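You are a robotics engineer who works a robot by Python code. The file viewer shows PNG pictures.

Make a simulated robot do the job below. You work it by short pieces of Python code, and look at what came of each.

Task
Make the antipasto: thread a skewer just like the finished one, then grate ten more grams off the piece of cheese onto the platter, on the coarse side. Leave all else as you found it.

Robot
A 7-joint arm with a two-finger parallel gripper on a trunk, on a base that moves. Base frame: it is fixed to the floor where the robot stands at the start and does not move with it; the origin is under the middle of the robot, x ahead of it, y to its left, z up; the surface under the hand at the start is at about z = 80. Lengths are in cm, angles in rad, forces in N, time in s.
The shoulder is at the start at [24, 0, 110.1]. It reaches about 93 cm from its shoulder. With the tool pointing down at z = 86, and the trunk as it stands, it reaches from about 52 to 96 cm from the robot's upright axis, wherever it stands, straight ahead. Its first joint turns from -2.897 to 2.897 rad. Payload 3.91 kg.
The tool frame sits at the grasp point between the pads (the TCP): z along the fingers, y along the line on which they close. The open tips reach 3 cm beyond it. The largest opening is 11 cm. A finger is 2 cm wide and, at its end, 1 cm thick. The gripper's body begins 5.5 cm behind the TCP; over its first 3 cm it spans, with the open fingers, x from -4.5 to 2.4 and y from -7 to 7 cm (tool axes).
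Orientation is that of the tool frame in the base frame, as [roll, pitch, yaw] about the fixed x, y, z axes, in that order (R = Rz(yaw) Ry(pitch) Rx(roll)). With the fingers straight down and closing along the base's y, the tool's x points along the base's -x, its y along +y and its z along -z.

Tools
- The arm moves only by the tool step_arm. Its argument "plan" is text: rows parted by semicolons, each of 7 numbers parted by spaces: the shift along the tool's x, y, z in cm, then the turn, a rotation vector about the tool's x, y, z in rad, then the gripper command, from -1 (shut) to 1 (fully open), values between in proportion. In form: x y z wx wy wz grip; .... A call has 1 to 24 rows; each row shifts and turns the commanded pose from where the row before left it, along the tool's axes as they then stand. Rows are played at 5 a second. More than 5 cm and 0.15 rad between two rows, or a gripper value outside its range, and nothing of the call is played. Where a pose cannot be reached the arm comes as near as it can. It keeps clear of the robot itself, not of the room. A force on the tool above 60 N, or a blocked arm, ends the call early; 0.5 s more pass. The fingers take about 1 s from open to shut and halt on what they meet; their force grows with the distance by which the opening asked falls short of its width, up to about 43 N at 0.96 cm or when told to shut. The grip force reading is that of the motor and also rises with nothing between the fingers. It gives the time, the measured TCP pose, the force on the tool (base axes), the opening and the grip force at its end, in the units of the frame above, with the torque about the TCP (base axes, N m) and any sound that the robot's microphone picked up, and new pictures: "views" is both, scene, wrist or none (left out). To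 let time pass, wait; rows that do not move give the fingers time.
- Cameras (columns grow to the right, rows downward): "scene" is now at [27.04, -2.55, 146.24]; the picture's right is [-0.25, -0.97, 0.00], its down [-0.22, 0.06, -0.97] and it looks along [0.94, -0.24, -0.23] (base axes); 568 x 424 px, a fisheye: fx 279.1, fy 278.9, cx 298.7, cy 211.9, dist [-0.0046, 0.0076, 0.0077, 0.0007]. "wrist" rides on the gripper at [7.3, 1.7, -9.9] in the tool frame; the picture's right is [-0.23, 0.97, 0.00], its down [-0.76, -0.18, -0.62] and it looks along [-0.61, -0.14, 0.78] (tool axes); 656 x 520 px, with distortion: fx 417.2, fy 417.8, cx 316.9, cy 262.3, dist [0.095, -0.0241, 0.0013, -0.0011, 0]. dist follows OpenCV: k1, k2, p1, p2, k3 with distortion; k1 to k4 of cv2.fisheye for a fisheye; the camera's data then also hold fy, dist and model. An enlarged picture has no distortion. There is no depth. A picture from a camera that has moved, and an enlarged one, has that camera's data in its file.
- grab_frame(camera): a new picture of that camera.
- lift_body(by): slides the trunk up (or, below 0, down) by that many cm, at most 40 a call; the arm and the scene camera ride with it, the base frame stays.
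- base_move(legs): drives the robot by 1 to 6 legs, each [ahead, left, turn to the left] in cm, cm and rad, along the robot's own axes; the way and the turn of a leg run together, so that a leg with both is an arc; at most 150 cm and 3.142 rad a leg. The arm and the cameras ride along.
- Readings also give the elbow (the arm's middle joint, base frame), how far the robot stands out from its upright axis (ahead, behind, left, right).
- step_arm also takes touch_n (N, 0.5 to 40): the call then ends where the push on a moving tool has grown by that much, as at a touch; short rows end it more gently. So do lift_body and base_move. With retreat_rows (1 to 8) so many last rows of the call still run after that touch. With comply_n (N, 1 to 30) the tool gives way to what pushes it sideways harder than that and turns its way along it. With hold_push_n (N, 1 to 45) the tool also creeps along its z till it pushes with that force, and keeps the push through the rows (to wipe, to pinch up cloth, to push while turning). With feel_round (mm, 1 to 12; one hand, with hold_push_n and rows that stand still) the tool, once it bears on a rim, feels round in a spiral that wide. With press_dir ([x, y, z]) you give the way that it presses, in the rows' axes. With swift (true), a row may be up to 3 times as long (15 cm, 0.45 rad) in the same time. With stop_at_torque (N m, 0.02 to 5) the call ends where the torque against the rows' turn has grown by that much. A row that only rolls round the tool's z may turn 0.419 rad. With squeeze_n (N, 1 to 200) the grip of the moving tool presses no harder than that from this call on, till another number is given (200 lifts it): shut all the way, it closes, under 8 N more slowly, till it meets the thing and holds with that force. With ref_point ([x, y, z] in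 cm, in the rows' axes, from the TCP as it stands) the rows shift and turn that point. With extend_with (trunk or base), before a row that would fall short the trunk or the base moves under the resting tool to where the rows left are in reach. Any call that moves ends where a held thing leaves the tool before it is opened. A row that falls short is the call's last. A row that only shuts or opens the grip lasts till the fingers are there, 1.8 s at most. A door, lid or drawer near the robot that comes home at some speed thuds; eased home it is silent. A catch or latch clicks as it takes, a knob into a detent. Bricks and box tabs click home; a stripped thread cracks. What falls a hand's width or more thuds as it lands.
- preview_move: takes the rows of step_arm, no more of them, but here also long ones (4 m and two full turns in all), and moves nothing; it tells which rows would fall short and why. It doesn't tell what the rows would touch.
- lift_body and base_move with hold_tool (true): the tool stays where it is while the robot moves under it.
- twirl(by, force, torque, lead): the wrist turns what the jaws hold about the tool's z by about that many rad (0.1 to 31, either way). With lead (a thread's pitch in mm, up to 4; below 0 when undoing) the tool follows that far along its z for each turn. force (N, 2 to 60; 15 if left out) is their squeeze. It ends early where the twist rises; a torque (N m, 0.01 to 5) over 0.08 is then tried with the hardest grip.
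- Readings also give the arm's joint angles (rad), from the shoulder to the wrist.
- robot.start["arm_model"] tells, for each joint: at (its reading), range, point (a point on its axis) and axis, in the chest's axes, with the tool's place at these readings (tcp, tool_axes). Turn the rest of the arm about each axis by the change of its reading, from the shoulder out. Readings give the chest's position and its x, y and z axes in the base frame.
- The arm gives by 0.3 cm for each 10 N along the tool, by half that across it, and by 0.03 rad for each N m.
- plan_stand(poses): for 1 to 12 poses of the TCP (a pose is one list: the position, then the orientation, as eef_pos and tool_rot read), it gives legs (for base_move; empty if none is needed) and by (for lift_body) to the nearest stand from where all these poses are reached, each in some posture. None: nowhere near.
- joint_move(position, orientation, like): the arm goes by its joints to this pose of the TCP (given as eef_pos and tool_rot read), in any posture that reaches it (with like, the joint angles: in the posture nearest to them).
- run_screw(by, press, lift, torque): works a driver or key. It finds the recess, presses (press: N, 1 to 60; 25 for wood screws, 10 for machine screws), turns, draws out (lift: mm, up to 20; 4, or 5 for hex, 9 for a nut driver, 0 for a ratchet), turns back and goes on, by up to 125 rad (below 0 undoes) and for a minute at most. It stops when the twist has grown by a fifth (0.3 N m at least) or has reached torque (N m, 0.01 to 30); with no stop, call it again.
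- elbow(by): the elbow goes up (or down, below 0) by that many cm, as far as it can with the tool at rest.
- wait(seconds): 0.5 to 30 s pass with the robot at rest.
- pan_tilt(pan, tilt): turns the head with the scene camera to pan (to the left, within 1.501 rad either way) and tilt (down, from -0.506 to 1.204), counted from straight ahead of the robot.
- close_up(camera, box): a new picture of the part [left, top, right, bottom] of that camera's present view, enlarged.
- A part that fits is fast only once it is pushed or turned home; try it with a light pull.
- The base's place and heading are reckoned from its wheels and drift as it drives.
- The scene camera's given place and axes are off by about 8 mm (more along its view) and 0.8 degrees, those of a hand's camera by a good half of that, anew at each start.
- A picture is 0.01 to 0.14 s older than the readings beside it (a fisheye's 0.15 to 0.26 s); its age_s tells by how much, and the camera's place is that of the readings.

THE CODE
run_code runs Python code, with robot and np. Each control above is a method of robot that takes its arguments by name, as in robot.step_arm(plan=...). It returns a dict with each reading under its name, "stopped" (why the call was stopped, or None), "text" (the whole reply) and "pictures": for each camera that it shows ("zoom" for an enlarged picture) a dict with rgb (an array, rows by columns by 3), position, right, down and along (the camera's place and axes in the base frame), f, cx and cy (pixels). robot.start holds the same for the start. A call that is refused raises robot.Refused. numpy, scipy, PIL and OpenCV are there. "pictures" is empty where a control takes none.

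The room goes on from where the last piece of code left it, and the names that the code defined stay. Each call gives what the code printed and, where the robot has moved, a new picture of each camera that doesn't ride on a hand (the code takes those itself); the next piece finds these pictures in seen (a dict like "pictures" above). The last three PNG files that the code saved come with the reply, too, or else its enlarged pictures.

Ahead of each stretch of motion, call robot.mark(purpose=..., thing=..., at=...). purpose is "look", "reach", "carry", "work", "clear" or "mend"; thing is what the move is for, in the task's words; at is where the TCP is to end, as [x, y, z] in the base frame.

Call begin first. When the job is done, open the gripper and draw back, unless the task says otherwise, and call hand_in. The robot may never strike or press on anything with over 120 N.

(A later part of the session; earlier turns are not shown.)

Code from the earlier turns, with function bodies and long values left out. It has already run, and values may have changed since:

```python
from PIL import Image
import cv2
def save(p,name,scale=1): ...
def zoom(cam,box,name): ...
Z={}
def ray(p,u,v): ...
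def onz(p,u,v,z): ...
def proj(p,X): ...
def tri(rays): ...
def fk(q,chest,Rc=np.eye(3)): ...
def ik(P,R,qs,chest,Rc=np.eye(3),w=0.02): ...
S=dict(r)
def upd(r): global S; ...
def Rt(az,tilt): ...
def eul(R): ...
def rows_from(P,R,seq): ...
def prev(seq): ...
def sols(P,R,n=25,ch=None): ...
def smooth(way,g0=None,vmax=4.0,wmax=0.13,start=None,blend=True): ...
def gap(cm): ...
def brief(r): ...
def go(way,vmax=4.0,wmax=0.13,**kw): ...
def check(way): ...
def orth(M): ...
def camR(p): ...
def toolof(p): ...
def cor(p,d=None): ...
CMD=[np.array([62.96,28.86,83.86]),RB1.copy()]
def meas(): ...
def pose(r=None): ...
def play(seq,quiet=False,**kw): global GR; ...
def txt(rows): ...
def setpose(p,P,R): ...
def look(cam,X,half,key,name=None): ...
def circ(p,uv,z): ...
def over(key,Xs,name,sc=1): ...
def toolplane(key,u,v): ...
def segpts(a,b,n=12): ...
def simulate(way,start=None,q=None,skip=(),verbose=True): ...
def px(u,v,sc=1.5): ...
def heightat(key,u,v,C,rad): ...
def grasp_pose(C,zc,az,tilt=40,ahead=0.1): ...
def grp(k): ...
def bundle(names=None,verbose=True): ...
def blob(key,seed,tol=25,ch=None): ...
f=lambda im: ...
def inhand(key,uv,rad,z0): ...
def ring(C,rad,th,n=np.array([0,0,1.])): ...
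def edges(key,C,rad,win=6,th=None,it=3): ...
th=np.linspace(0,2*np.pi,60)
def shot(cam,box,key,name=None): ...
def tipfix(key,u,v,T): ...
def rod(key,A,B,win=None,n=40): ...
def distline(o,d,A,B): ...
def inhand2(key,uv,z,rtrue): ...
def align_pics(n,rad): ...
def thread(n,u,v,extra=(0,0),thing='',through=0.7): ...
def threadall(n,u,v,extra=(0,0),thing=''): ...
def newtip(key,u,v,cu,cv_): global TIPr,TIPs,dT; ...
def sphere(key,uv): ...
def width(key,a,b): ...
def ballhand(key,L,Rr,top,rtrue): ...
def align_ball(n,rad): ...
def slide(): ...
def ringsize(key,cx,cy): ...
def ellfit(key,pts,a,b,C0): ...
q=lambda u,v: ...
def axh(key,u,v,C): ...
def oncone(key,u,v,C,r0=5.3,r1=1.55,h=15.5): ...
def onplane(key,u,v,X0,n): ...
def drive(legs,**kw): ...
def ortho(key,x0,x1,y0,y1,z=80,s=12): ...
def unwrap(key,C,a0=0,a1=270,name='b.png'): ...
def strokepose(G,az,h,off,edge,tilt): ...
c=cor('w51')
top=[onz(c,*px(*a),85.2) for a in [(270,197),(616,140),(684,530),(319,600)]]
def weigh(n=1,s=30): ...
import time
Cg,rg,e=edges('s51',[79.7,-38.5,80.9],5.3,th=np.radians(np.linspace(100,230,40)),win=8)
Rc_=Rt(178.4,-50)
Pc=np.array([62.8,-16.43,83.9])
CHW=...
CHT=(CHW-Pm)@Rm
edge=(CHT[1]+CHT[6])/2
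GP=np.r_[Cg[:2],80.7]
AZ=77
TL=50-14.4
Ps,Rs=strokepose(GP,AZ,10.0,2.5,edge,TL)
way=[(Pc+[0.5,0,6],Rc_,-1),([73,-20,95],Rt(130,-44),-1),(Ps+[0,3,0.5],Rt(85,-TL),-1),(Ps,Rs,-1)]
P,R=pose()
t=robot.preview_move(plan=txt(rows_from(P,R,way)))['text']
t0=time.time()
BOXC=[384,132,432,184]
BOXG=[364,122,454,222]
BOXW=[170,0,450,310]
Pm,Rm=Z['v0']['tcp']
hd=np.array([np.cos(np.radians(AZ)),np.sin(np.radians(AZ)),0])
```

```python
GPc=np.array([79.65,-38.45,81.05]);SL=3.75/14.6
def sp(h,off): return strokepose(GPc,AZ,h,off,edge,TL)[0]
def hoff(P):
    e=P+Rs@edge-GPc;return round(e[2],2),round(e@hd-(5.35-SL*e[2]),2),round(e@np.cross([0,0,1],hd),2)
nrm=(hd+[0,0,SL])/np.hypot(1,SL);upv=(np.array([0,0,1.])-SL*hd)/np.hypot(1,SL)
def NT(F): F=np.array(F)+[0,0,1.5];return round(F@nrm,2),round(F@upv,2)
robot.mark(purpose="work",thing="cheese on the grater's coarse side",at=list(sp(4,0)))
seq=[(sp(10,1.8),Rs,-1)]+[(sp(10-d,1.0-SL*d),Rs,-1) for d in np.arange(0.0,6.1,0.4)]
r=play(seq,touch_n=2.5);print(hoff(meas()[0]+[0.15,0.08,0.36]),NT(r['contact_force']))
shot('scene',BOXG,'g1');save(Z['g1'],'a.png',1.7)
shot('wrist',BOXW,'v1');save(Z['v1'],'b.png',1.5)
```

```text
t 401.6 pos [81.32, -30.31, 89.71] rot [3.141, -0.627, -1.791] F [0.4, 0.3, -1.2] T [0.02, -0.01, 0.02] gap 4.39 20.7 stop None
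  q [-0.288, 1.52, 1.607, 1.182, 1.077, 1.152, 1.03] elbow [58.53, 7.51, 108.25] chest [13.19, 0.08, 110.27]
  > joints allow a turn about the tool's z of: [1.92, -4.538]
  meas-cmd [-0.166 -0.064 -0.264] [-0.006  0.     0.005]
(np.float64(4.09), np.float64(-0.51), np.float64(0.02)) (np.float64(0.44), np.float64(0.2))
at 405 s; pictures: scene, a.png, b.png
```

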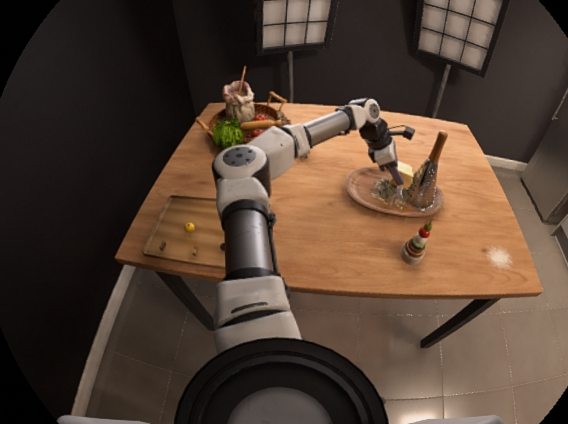

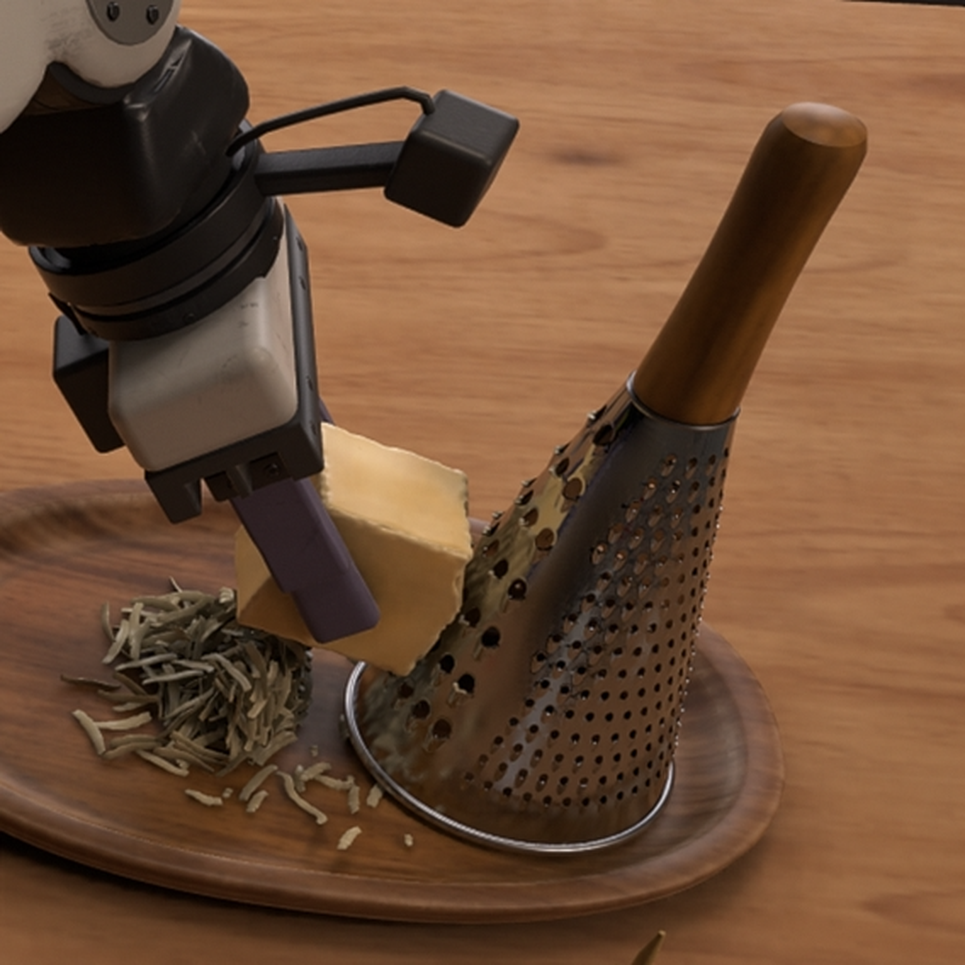

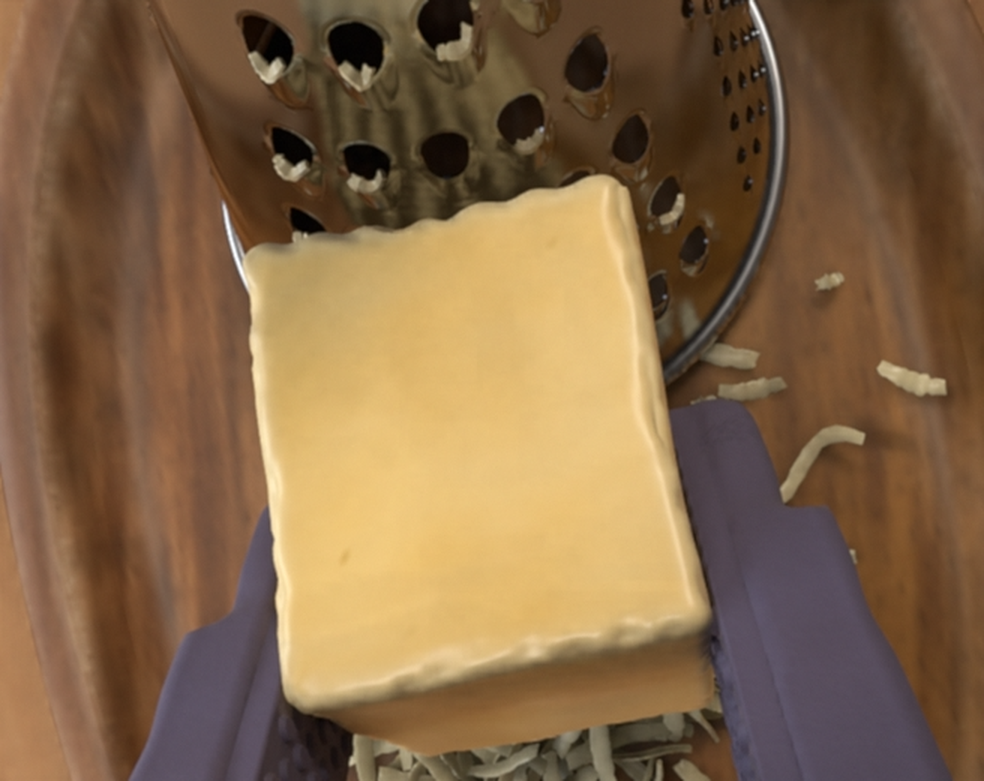

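```python
def match(k0,k1,u,v,hw=20,hh=14,rng_=45):
    a=Z[k0]['rgb'].astype(np.float32);b=Z[k1]['rgb'].astype(np.float32);u=int(u);v=int(v)
    x0=max(0,u-hw-rng_);y0=max(0,v-hh-rng_)
    m=cv2.matchTemplate(b[y0:v+hh+rng_+1,x0:u+hw+rng_+1],a[v-hh:v+hh+1,u-hw:u+hw+1],cv2.TM_CCOEFF_NORMED)
    j,i=np.unravel_index(m[1:-1,1:-1].argmax(),m[1:-1,1:-1].shape);j+=1;i+=1
    dx=(m[j,i-1]-m[j,i+1])/(2*(m[j,i-1]-2*m[j,i]+m[j,i+1]));dy=(m[j-1,i]-m[j+1,i])/(2*(m[j-1,i]-2*m[j,i]+m[j+1,i]))
    return x0+i+dx+hw,y0+j+dy+hh,m[j,i]
GL=[GP+[0,0,.2]]
def track(k):
    for a in('position','right','down','along'):Z[k][a]=Z['g0'][a]
    c=cor('g0');out={}
    for n,X,hw,hh in (('top',[79.94,-38.82,104.3],30,18),('base',GP+[-4.6,2.6,0.2],55,12),('platter',[72.5,-44.5,81.6],45,35)):
        u,v=np.round(proj(c,X));u2,v2,sc=match('g0',k,u,v,hw,hh);out[n]=onz(c,u2,v2,X[2])-onz(c,u,v,X[2]);print(n,out[n][:2],'along',round(-out[n]@hd,2),round(float(sc),2),end=' | ')
    print();return out
track('g1')
def side(ks,name,crop=None,sc=1):
    ims=[Z[k]['rgb'].astype(np.uint8) for k in ks]
    if crop:ims=[i[crop[1]:crop[3],crop[0]:crop[2]] for i in ims]
    Image.fromarray(cv2.resize(np.hstack(ims),None,fx=sc,fy=sc,interpolation=cv2.INTER_CUBIC)).save(name)
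side(['g0','g1'],'a.png',(130,300,480,560),2)
```

```text
top [-0.203 -0.817] along 0.84 0.99 | base [-0.248 -0.693] along 0.73 0.94 | platter [-0.01  -0.007] along 0.01 0.99 |
at 405 s; pictures: a.png
```

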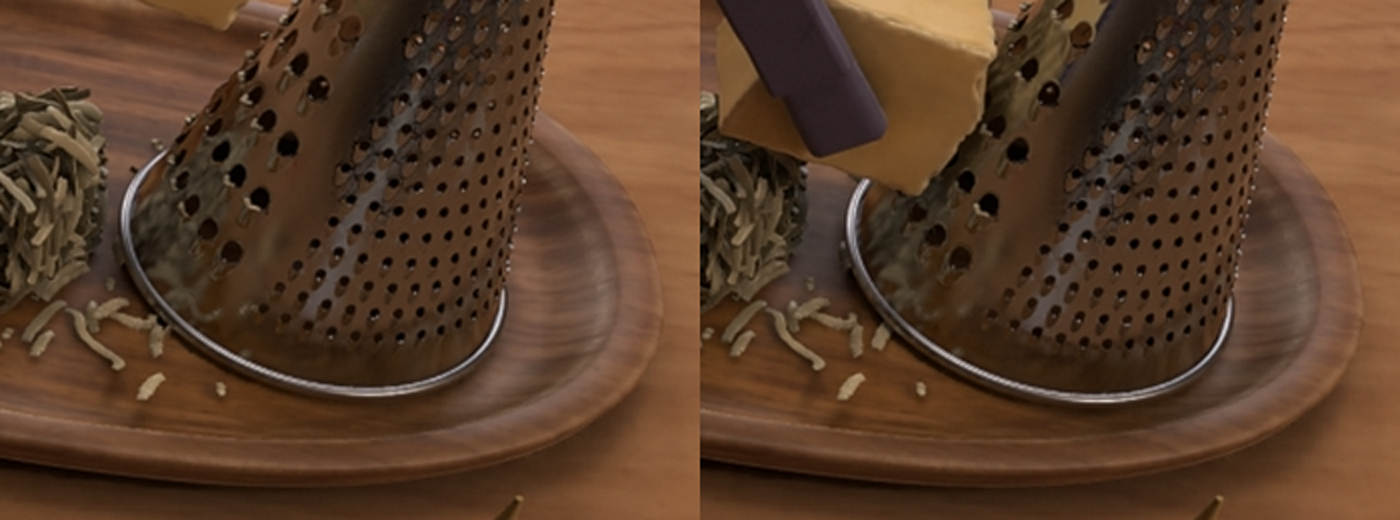

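```python
def meanF(r):
    l=[x for x in r['text'].split('\n') if x.startswith('mean')];return eval(l[0].split(':')[1]) if l else r['contact_force']
r=upd(robot.wait(seconds=2));print(meanF(r),NT(meanF(r)))
def stroke(o0,o1,h0=10,h1=3.5,n=8,lift=0.7):
    up=[(sp(h1+0.4,max(o0,o1)+lift),Rs,-1),(sp((h0+h1)/2+0.5,o0+lift+.2),Rs,-1),(sp(h0+0.6,o0+lift),Rs,-1),(sp(h0+0.5,o0+0.15),Rs,-1)]
    return up+[(sp(h0+(h1-h0)*t,o0+(o1-o0)*t),Rs,-1) for t in np.linspace(0,1,n+1)]
NS=1
def after(r):
    global NS
    NS+=1;r=upd(robot.wait(seconds=1));print('F',meanF(r),'N,T',NT(meanF(r)),'pos',hoff(meas()[0]+[0.15,0.08,0.3]),'gap',r['finger_gap'])
    shot('scene',BOXG,'g%d'%NS);save(Z['g%d'%NS],'a.png',1.7);shot('wrist',BOXW,'v%d'%NS);save(Z['v%d'%NS],'b.png',1.3);return track('g%d'%NS)
r=play(stroke(-0.55,-1.0));o=after(r)
```

```text
[0.18, 0.33, -1.52] (np.float64(0.35), np.float64(-0.11))
t 413.2 pos [81.31, -30.55, 89.01] rot [3.141, -0.625, -1.793] F [0.2, 1.3, -1.2] T [0.04, -0.03, -0.02] gap 4.39 21.0 stop None
  q [-0.281, 1.508, 1.604, 1.173, 1.089, 1.15, 1.03] elbow [58.73, 6.92, 107.68] chest [13.2, 0.09, 110.27]
  > joints allow a turn about the tool's z of: [1.92, -4.538]
  meas-cmd [-0.164  0.007 -0.356] [-0.003  0.001  0.005]
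F [0.11, 0.98, -1.28] N,T (np.float64(1.0), np.float64(-0.03)) pos (np.float64(3.46), np.float64(-0.95), np.float64(0.04)) gap 4.39
top [ 0.29  -1.255] along 1.16 0.99 | base [-0.033 -1.22 ] along 1.2 0.94 | platter [ 0.008 -0.041] along 0.04 0.97 |
at 417 s; pictures: scene, a.png, b.png
```

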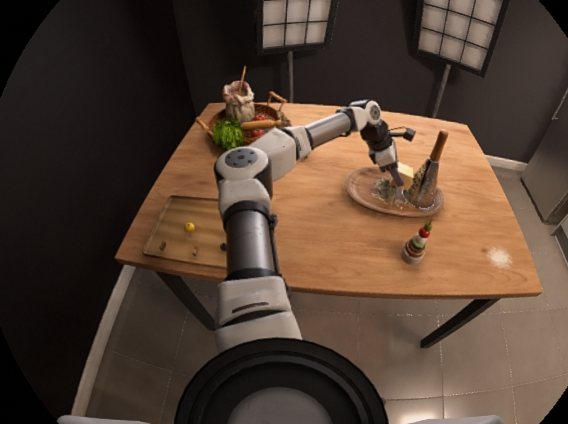

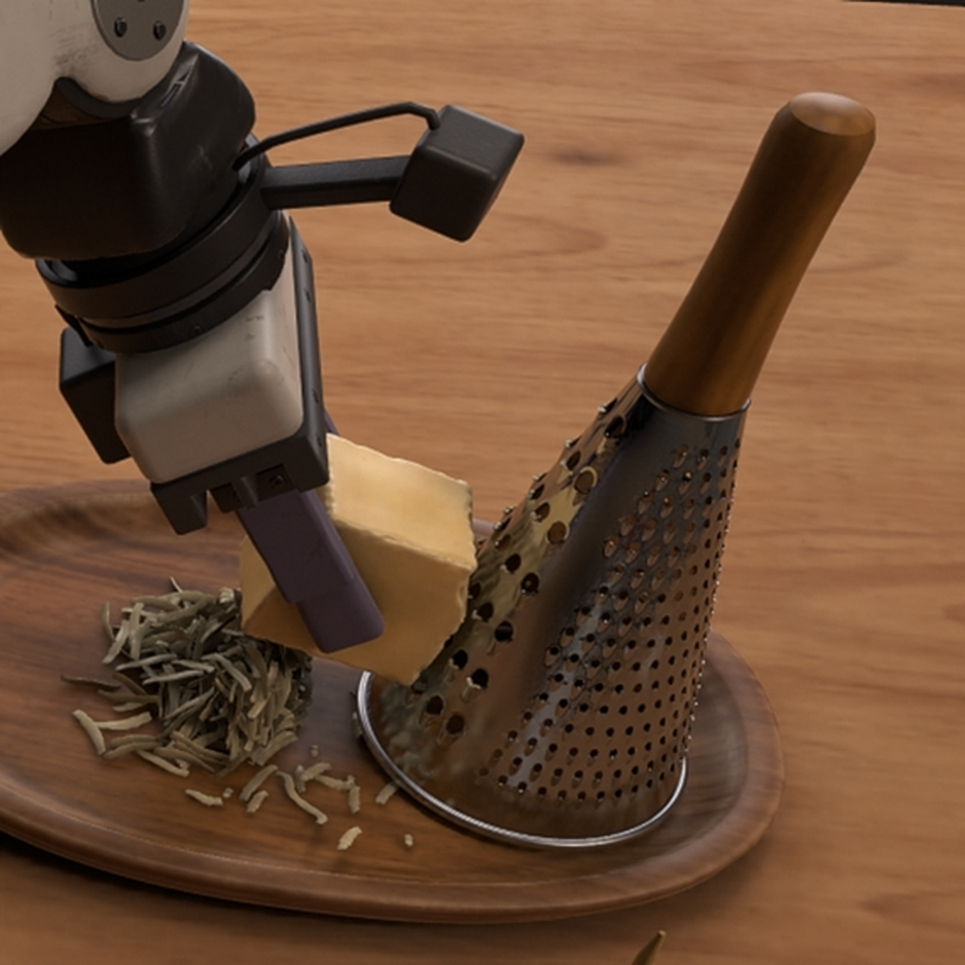

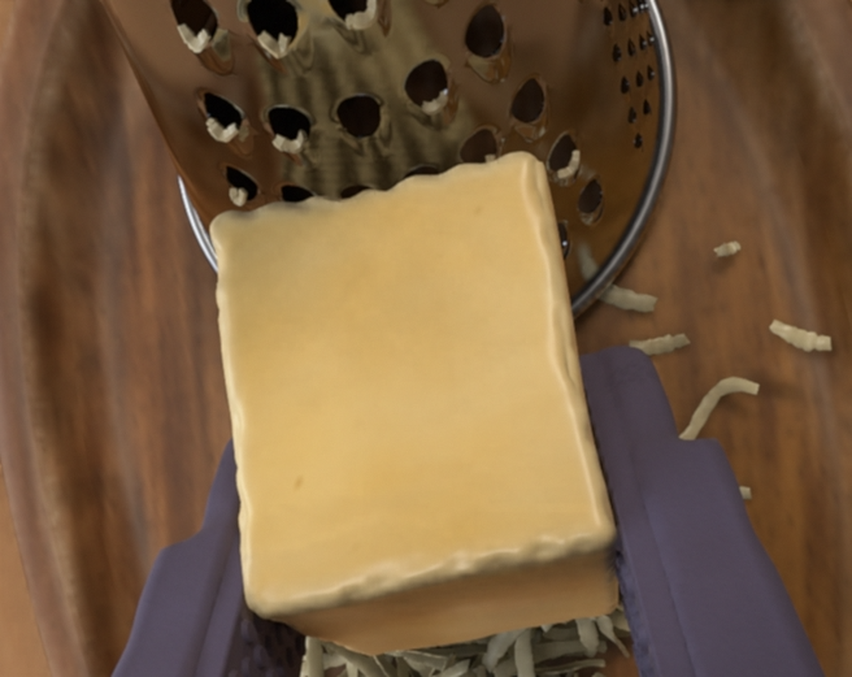

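```python
Pm,Rm=meas()
look('scene',Pm+Rm@edge,24,'c2');side(['c0','c2'],'a.png',None,1.3)
im=Z['g0']['rgb'];side(['g0','g1','g2'],'b.png',(180,300,470,540),1.8)
p=shot('wrist',[220,0,480,200],'v2z');Image.fromarray((255*(p['rgb']/255.)**0.5).astype(np.uint8)).resize((984,781)).save('c.png')
```

```text
at 424 s; pictures: a.png, b.png, c.png
```

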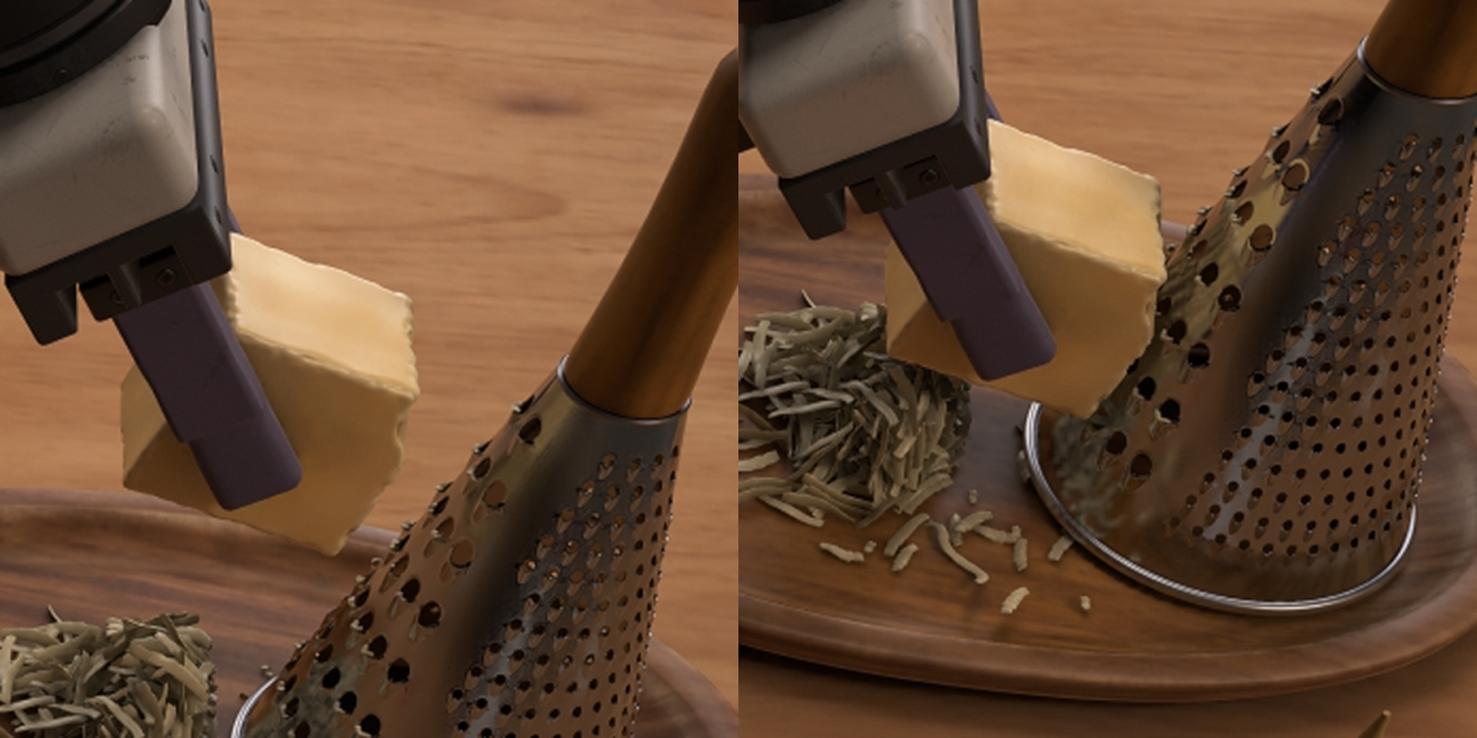

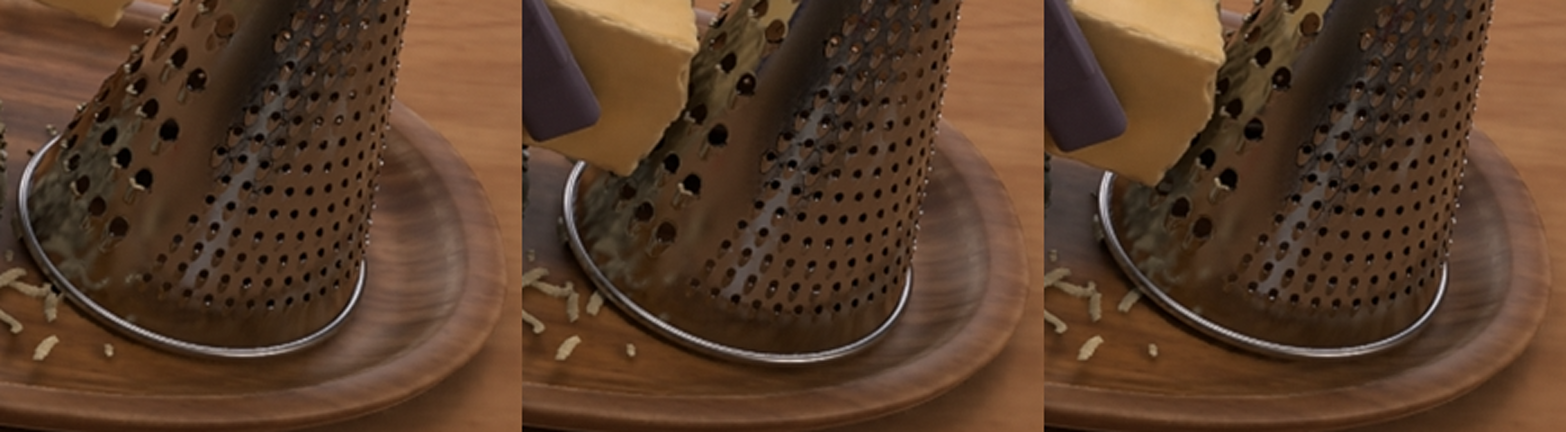

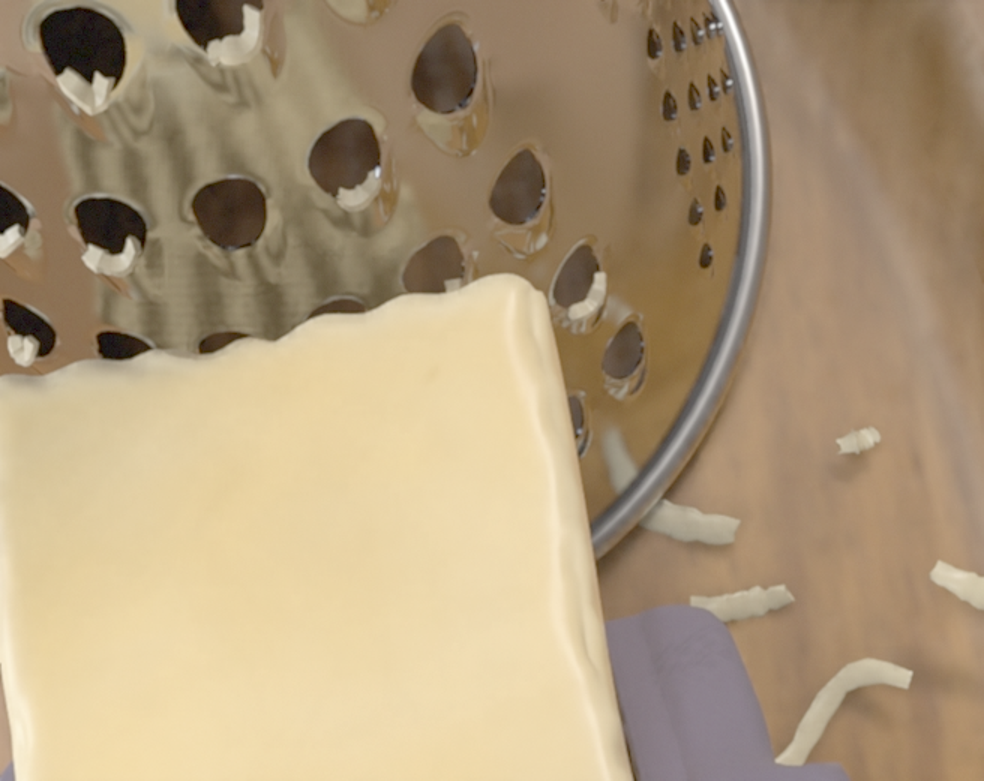

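```python
seq=[(sp(4.2,-0.6),Rs,-1),(sp(6.5,-0.6),Rs,-1),(sp(8,-0.7),Rs,-1),(sp(8,-0.8),Rs,-1)]
r=play(seq,quiet=True)
shot('scene',BOXG,'gx');track('gx')
seq=[(sp(8-5*t,-1.05-0.3*t),Rs,-1) for t in np.linspace(0,1,9)]
r=play(seq,touch_n=2.2);o=after(r)
```

```text
top [-0.233 -0.87 ] along 0.9 0.99 | base [-0.26 -0.91] along 0.95 0.93 | platter [-0.208  0.149] along -0.1 0.97 | 
t 430.0 pos [81.04, -31.73, 93.62] rot [3.14, -0.627, -1.792] F [0.3, 0.6, -1.4] T [0.03, -0.03, 0.0] gap 4.4 20.7 stop stopped in row 3: the force on the tool changed by as much as was asked; the commanded pose now lies on the row's line, as far along as the tool got
  q [-0.262, 1.574, 1.583, 1.175, 1.052, 1.18, 0.988] elbow [58.9, 6.24, 110.22] chest [13.2, 0.29, 110.51]
  > joints allow a turn about the tool's z of: [2.094, -4.538]
  > stopped in row 3: the force on the tool changed by as much as was asked; the commanded pose now lies on the row's line, as far along as the tool got
  meas-cmd [0. 0. 0.] [0. 0. 0.]
F [0.34, 0.73, -1.37] N,T (np.float64(0.8), np.float64(-0.07)) pos (np.float64(7.93), np.float64(-0.98), np.float64(0.01)) gap 4.4
top [-0.205 -1.021] along 1.04 0.99 | base [-0.268 -0.996] along 1.03 0.94 | platter [-0.217  0.142] along -0.09 0.97 |
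at 434 s; pictures: scene, a.png, b.png
```

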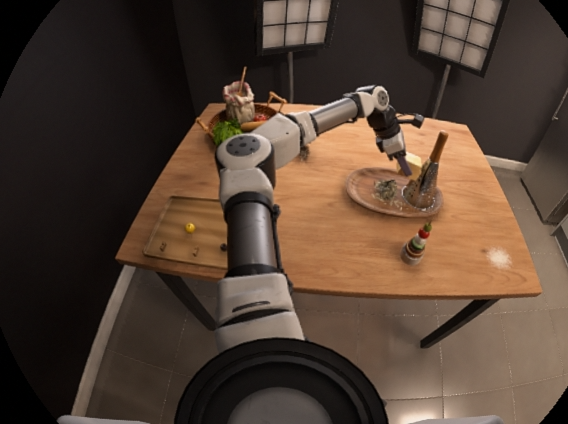

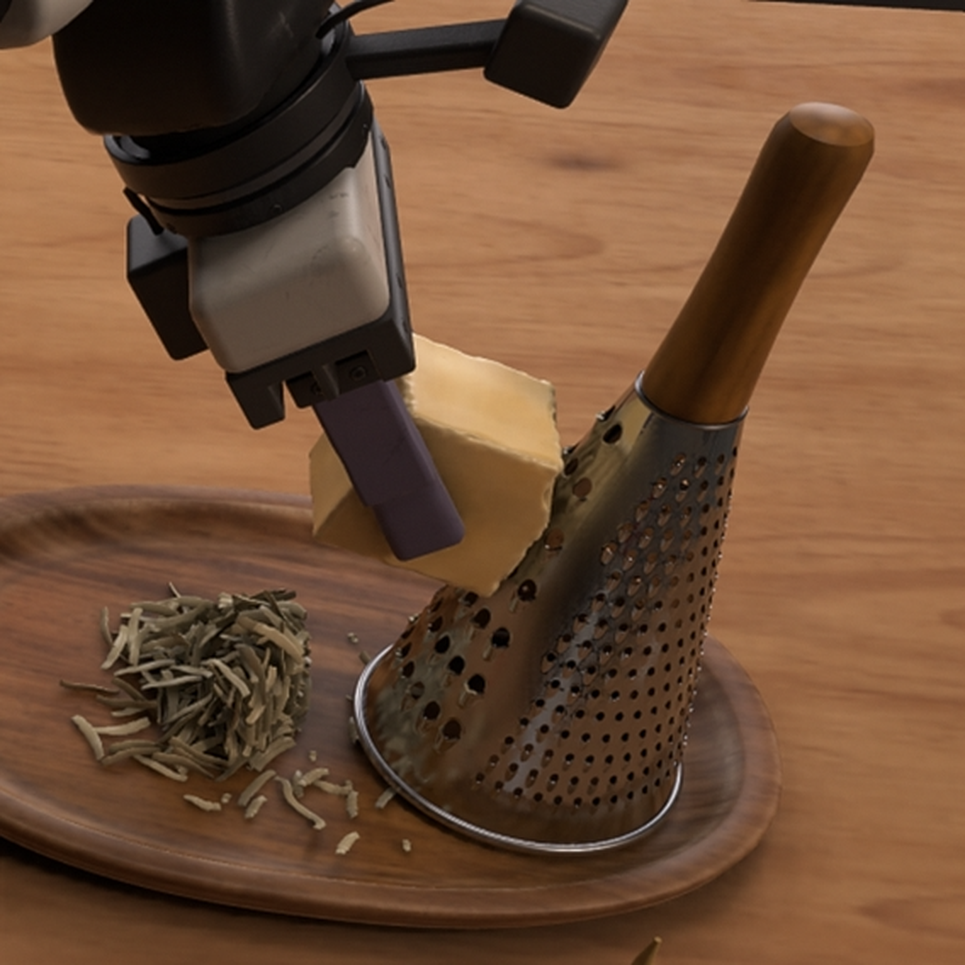

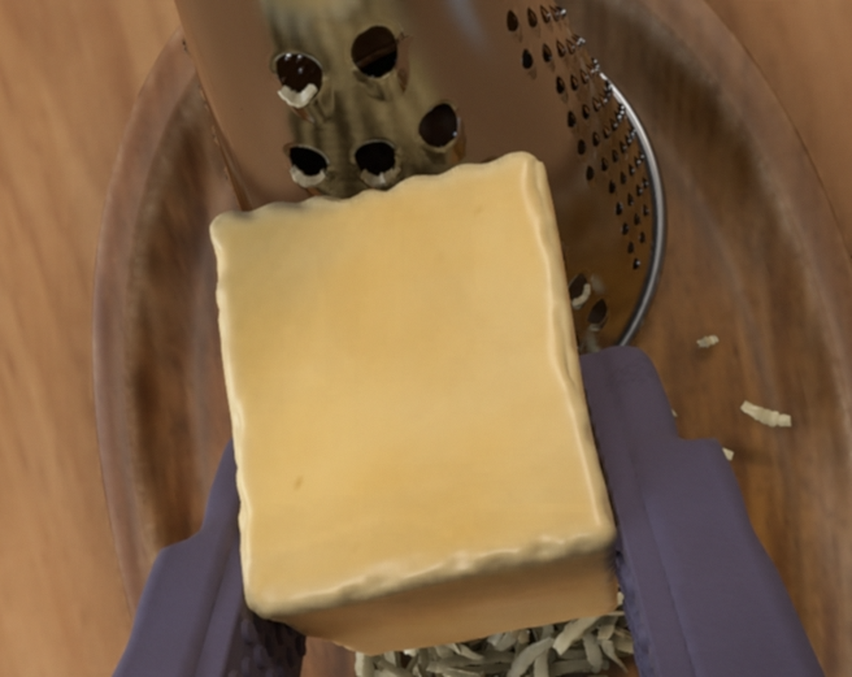

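```python
def track(k):
    c0=cor('g0');c=cor(k);out={}
    for n,X,hw,hh in (('ref',[124.3,-24.2,80],35,12),('top',[79.94,-38.82,104.3],30,18),('base',GP+[-4.6,2.6,0.2],55,12),('platter',[72.5,-44.5,81.6],45,35)):
        u,v=np.round(proj(c0,X));u2,v2,sc=match('g0',k,u,v,hw,hh)
        if n=='ref': print('ref',(np.array([u2,v2])-proj(c,onz(c0,u,v,80))).round(1),round(float(sc),2),end=' | ');continue
        out[n]=onz(c,u2,v2,X[2])-onz(c0,u,v,X[2]);print(n,out[n][:2].round(2),'along',round(-out[n]@hd,2),round(float(sc),2),end=' | ')
    print();return out
CMD[0]=CMD[0]+[0.15,0.05,0.32];CMD[1]=Rs.copy();print(hoff(CMD[0]))
seq=[(sp(7.6-4.6*t,-1.1-0.25*t),Rs,-1) for t in np.linspace(0,1,9)]
r=play(seq,touch_n=4.5);o=after(r)
```

```text
(np.float64(7.95), np.float64(-1.0), np.float64(-0.0))
t 439.7 pos [81.24, -31.09, 90.55] rot [-3.141, -0.625, -1.792] F [0.5, 2.4, -1.2] T [0.08, -0.04, 0.01] gap 4.4 21.3 stop stopped in row 8: the force on the tool changed by as much as was asked; the commanded pose now lies on the row's line, as far along as the tool got
  q [-0.271, 1.531, 1.606, 1.175, 1.075, 1.154, 1.014] elbow [58.62, 6.45, 108.82] chest [13.21, 0.29, 110.51]
  > joints allow a turn about the tool's z of: [1.92, -4.538]
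  > stopped in row 8: the force on the tool changed by as much as was asked; the commanded pose now lies on the row's line, as far along as the tool got
  meas-cmd [0. 0. 0.] [0. 0. 0.]
F [0.66, 1.79, -0.81] N,T (np.float64(2.0), np.float64(0.2)) pos (np.float64(4.83), np.float64(-1.13), np.float64(-0.07)) gap 4.4
Traceback (most recent call last):
  File "code89", line 10, in <module>
    r=play(seq,touch_n=4.5);o=after(r)
                              ~~~~~^^^
  File "code86", line 11, in after
    shot('scene',BOXG,'g%d'%NS);save(Z['g%d'%NS],'a.png',1.7);shot('wrist',BOXW,'v%d'%NS);save(Z['v%d'%NS],'b.png',1.3);return track('g%d'%NS)
                                                                                                                               ~~~~~^^^^^^^^^^
  File "code89", line 4, in track
    u,v=np.round(proj(c0,X));u2,v2,sc=match('g0',k,u,v,hw,hh)
                                      ~~~~~^^^^^^^^^^^^^^^^^^
  File "code85", line 4, in match
    m=cv2.matchTemplate(b[y0:v+hh+rng_+1,x0:u+hw+rng_+1],a[v-hh:v+hh+1,u-hw:u+hw+1],cv2.TM_CCOEFF_NORMED)
cv2.error: OpenCV(4.12.0) /io/opencv/modules/imgproc/src/templmatch.cpp:1179: error: (-215:Assertion failed) _img.size().height <= _templ.size().height && _img.size().width <= _templ.size().width in function 'matchTemplate'
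at 444 s; pictures: scene, a.png, b.png
```

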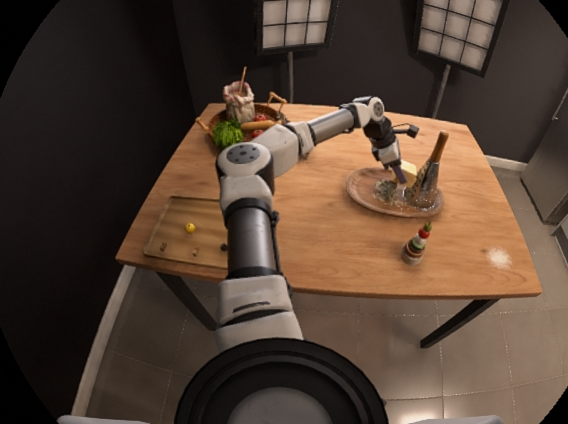

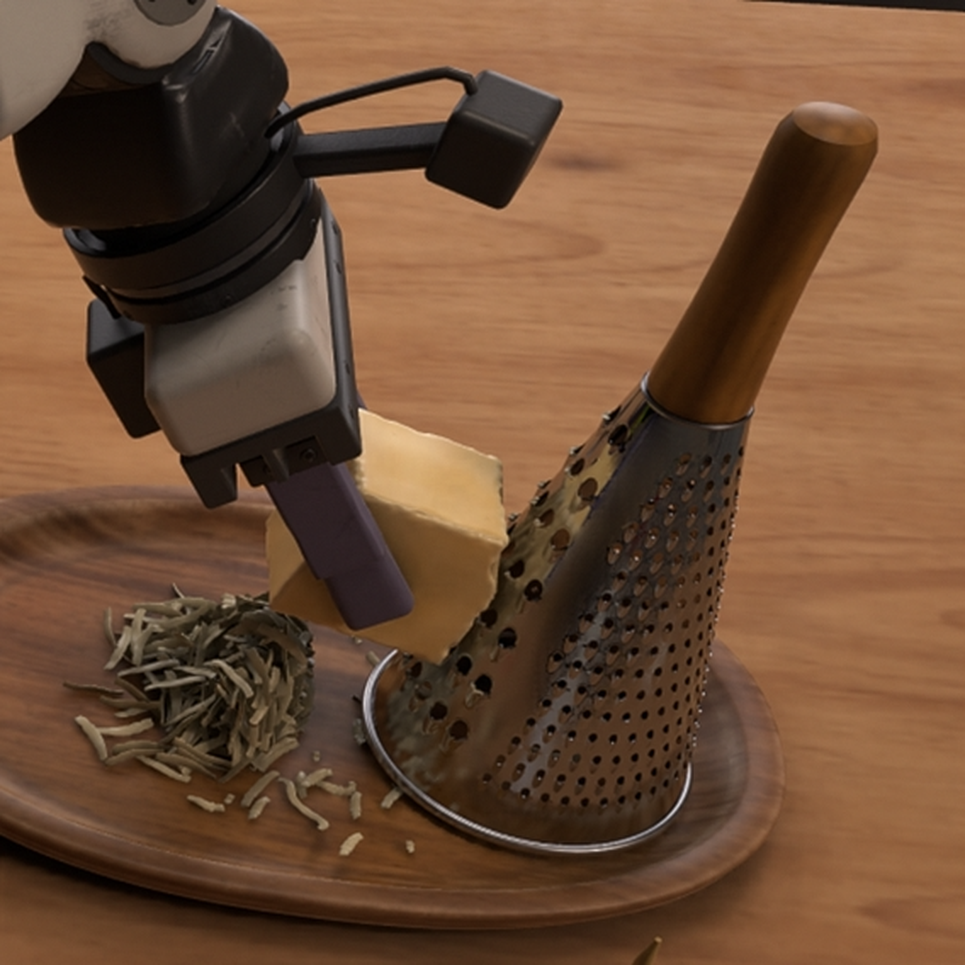

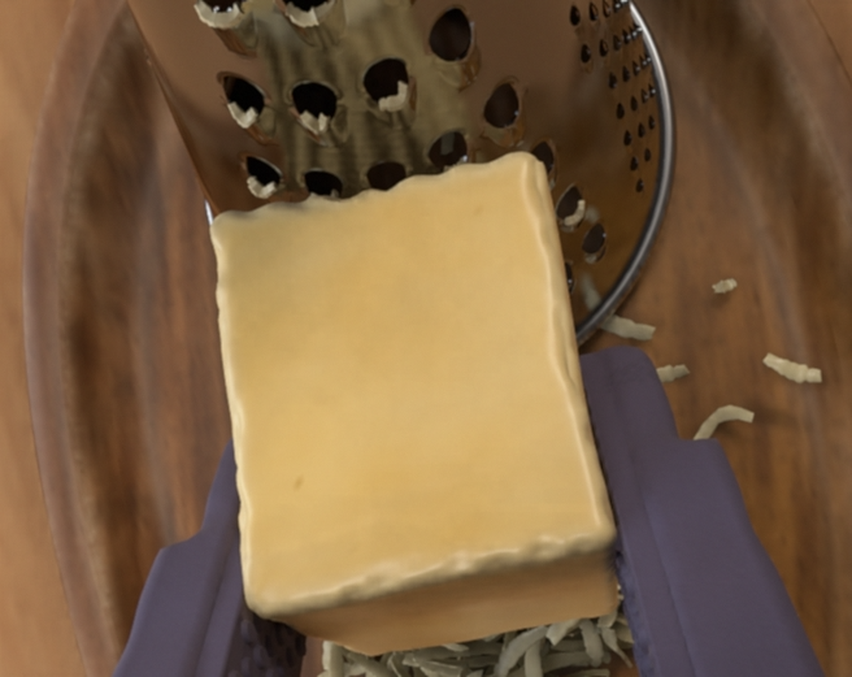

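```python
REF=onz(cor('g0'),*px(580,157,1.7),80)
def track(k):
    c0=cor('g0');c=cor(k);out={}
    for n,X,hw,hh in (('ref',REF,20,10),('top',[79.94,-38.82,104.3],30,18),('base',GP+[-4.6,2.6,0.2],55,12),('platter',[72.5,-44.5,81.6],45,35)):
        u,v=np.round(proj(c0,X));u2,v2,sc=match('g0',k,u,v,hw,hh)
        if n=='ref': print('ref',(np.array([u2,v2])-proj(c,onz(c0,u,v,80))).round(1),round(float(sc),2),end=' | ');continue
        out[n]=onz(c,u2,v2,X[2])-onz(c0,u,v,X[2]);print(n,out[n][:2].round(2),'along',round(-out[n]@hd,2),round(float(sc),2),end=' | ')
    print();return out
track('g3');track('g4')
# after the stop the commanded pose lies on the row's line
CMD[0]=sp(4.85,-1.25);CMD[1]=Rs.copy()
def stroke(o0,o1,h0=10,h1=3.2,n=6,lift=0.75):
    up=[(sp(h1+0.6,max(o0,o1)+lift),Rs,-1),(sp((h0+h1)/2+0.5,o0+lift+.2),Rs,-1),(sp(h0+0.5,o0+lift),Rs,-1),(sp(h0+0.6,o0+0.25),Rs,-1)]
    return up+[(sp(h0+(h1-h0)*t,o0+(o1-o0)*t),Rs,-1) for t in np.linspace(0,1,n+1)]
seq=[(sp(4,-1.25),Rs,-1),(sp(3.2,-1.25),Rs,-1)]+stroke(-1.27,-1.25)+stroke(-1.29,-1.27)
r=play(seq);o=after(r)
r=play(stroke(-1.31,-1.29));o=after(r)
```

```text
ref [-1.3  3. ] 0.99 | top [-0.21 -1.02] along 1.04 0.99 | base [-0.27 -1.  ] along 1.03 0.94 | platter [-0.22  0.14] along -0.09 0.97 | 
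ref [ 0.5 -0. ] 0.99 | top [ 0.25 -1.42] along 1.33 0.99 | base [-0.1  -1.48] along 1.47 0.93 | platter [-0.05 -0.13] along 0.13 0.95 | 
t 452.4 pos [81.17, -30.83, 88.92] rot [3.14, -0.627, -1.792] F [-0.2, 1.5, -1.4] T [0.01, -0.02, -0.01] gap 4.39 20.6 stop None
  q [-0.278, 1.496, 1.6, 1.175, 1.103, 1.148, 1.026] elbow [58.92, 6.81, 107.69] chest [13.21, 0.29, 110.51]
  > joints allow a turn about the tool's z of: [1.92, -4.538]
  meas-cmd [-0.262 -0.042 -0.291] [-0.004  0.001  0.004]
F [-0.05, 0.23, -1.51] N,T (np.float64(0.2), np.float64(-0.06)) pos (np.float64(3.24), np.float64(-1.25), np.float64(0.11)) gap 4.39
ref [0. 0.] 1.0 | top [ 0.12 -1.42] along 1.36 1.0 | base [-0.13 -1.44] along 1.43 0.94 | platter [-0.09 -0.26] along 0.27 0.96 | 
t 459.7 pos [81.43, -30.82, 88.66] rot [-3.142, -0.625, -1.793] F [1.5, 0.9, -0.8] T [0.03, -0.02, 0.01] gap 4.39 20.9 stop None
  q [-0.274, 1.51, 1.616, 1.164, 1.079, 1.141, 1.038] elbow [58.86, 6.55, 108.02] chest [13.26, 0.17, 110.34]
  > joints allow a turn about the tool's z of: [1.92, -4.538]
  meas-cmd [ 0.024 -0.006 -0.446] [-0.003  0.001  0.005]
F [0.32, 0.53, -1.38] N,T (np.float64(0.6), np.float64(-0.03)) pos (np.float64(3.05), np.float64(-1.22), np.float64(-0.17)) gap 4.39
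ref [-0.4 -0. ] 0.99 | top [ 0.1  -1.43] along 1.37 0.99 | base [-0.09 -1.43] along 1.41 0.95 | platter [-0.12 -0.24] along 0.26 0.97 |
at 464 s; pictures: scene, a.png, b.png
```

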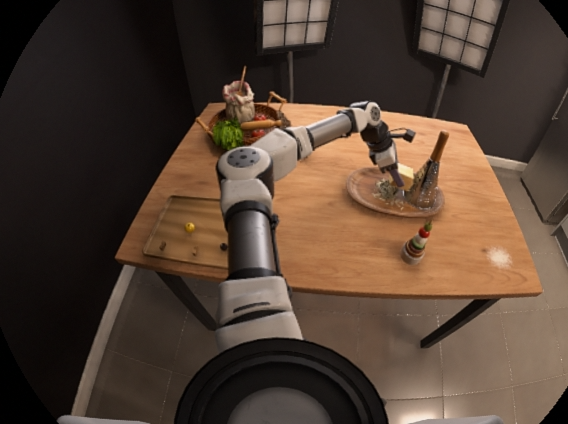

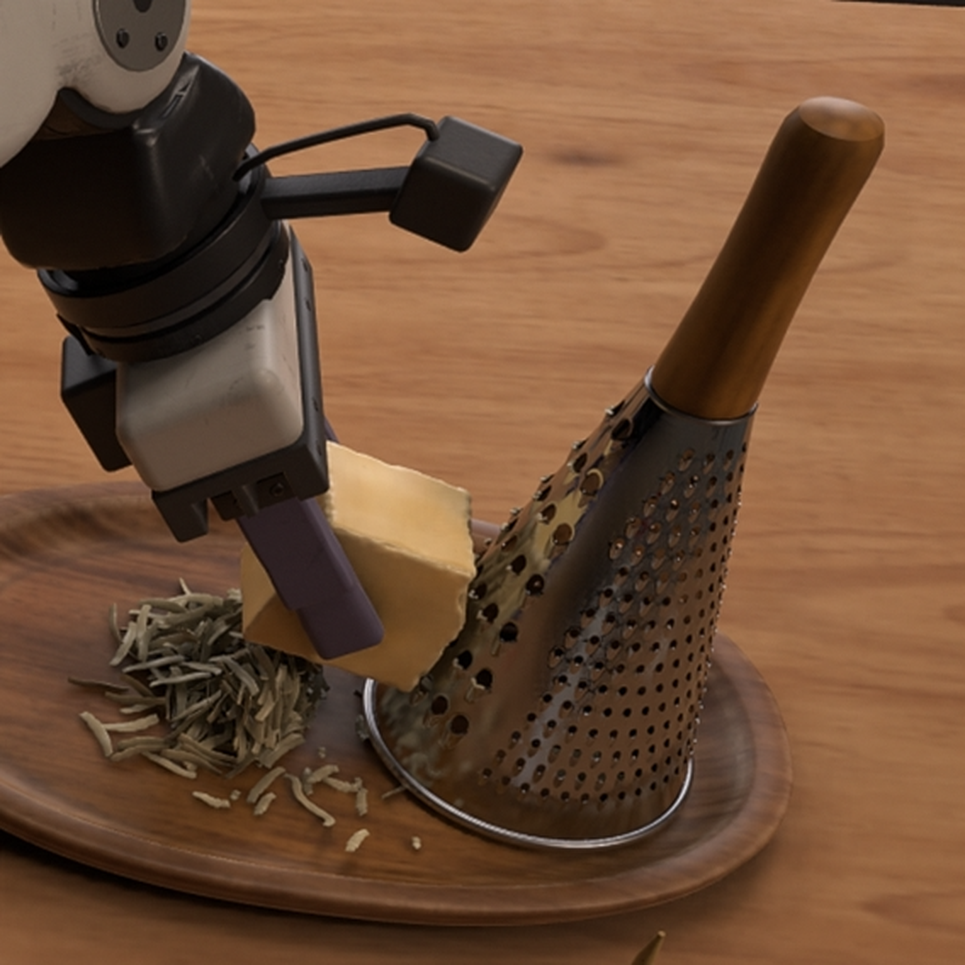

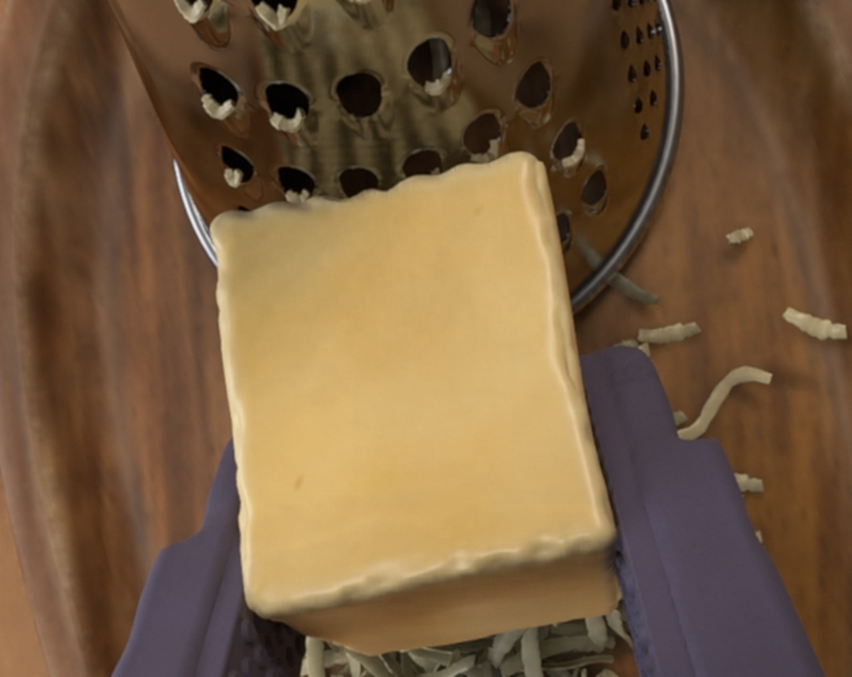

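```python
Pm,Rm=meas()
look('scene',Pm+Rm@edge,24,'c6')
def sideview(key,y=2.2,s=70):
    """the cheese's near side face, unwarped in the hand's frame"""
    P,R=Z[key]['tcp'];ex=(CHT[1]-CHT[0]);ex[1]=0;ex/=np.linalg.norm(ex);ez=CHT[4]-CHT[0];ez[1]=0;ez/=np.linalg.norm(ez);o=(CHT[0]+CHT[5])/2*[1,0,1]+[0,y,0]
    A,B=np.meshgrid(np.arange(-0.5,7.5,1/s),np.arange(6,-1,-1/s));X=P+(o+A[...,None]*ex+B[...,None]*ez).reshape(-1,3)@R.T
    uv=proj(cor(key),X).reshape(*A.shape,2).astype(np.float32);return cv2.remap(Z[key]['rgb'].astype(np.uint8),uv[...,0],uv[...,1],cv2.INTER_CUBIC)
Image.fromarray(np.hstack([sideview(k) for k in('c0','c2','c6')])).save('a.png')
side(['v0','v2','v6'],'b.png',(150,80,440,200),1.8)
p=shot('wrist',[180,0,440,200],'v6z');Image.fromarray((255*(p['rgb']/255.)**0.5).astype(np.uint8)).resize((984,781)).save('c.png')
```

```text
at 470 s; pictures: a.png, b.png, c.png
```

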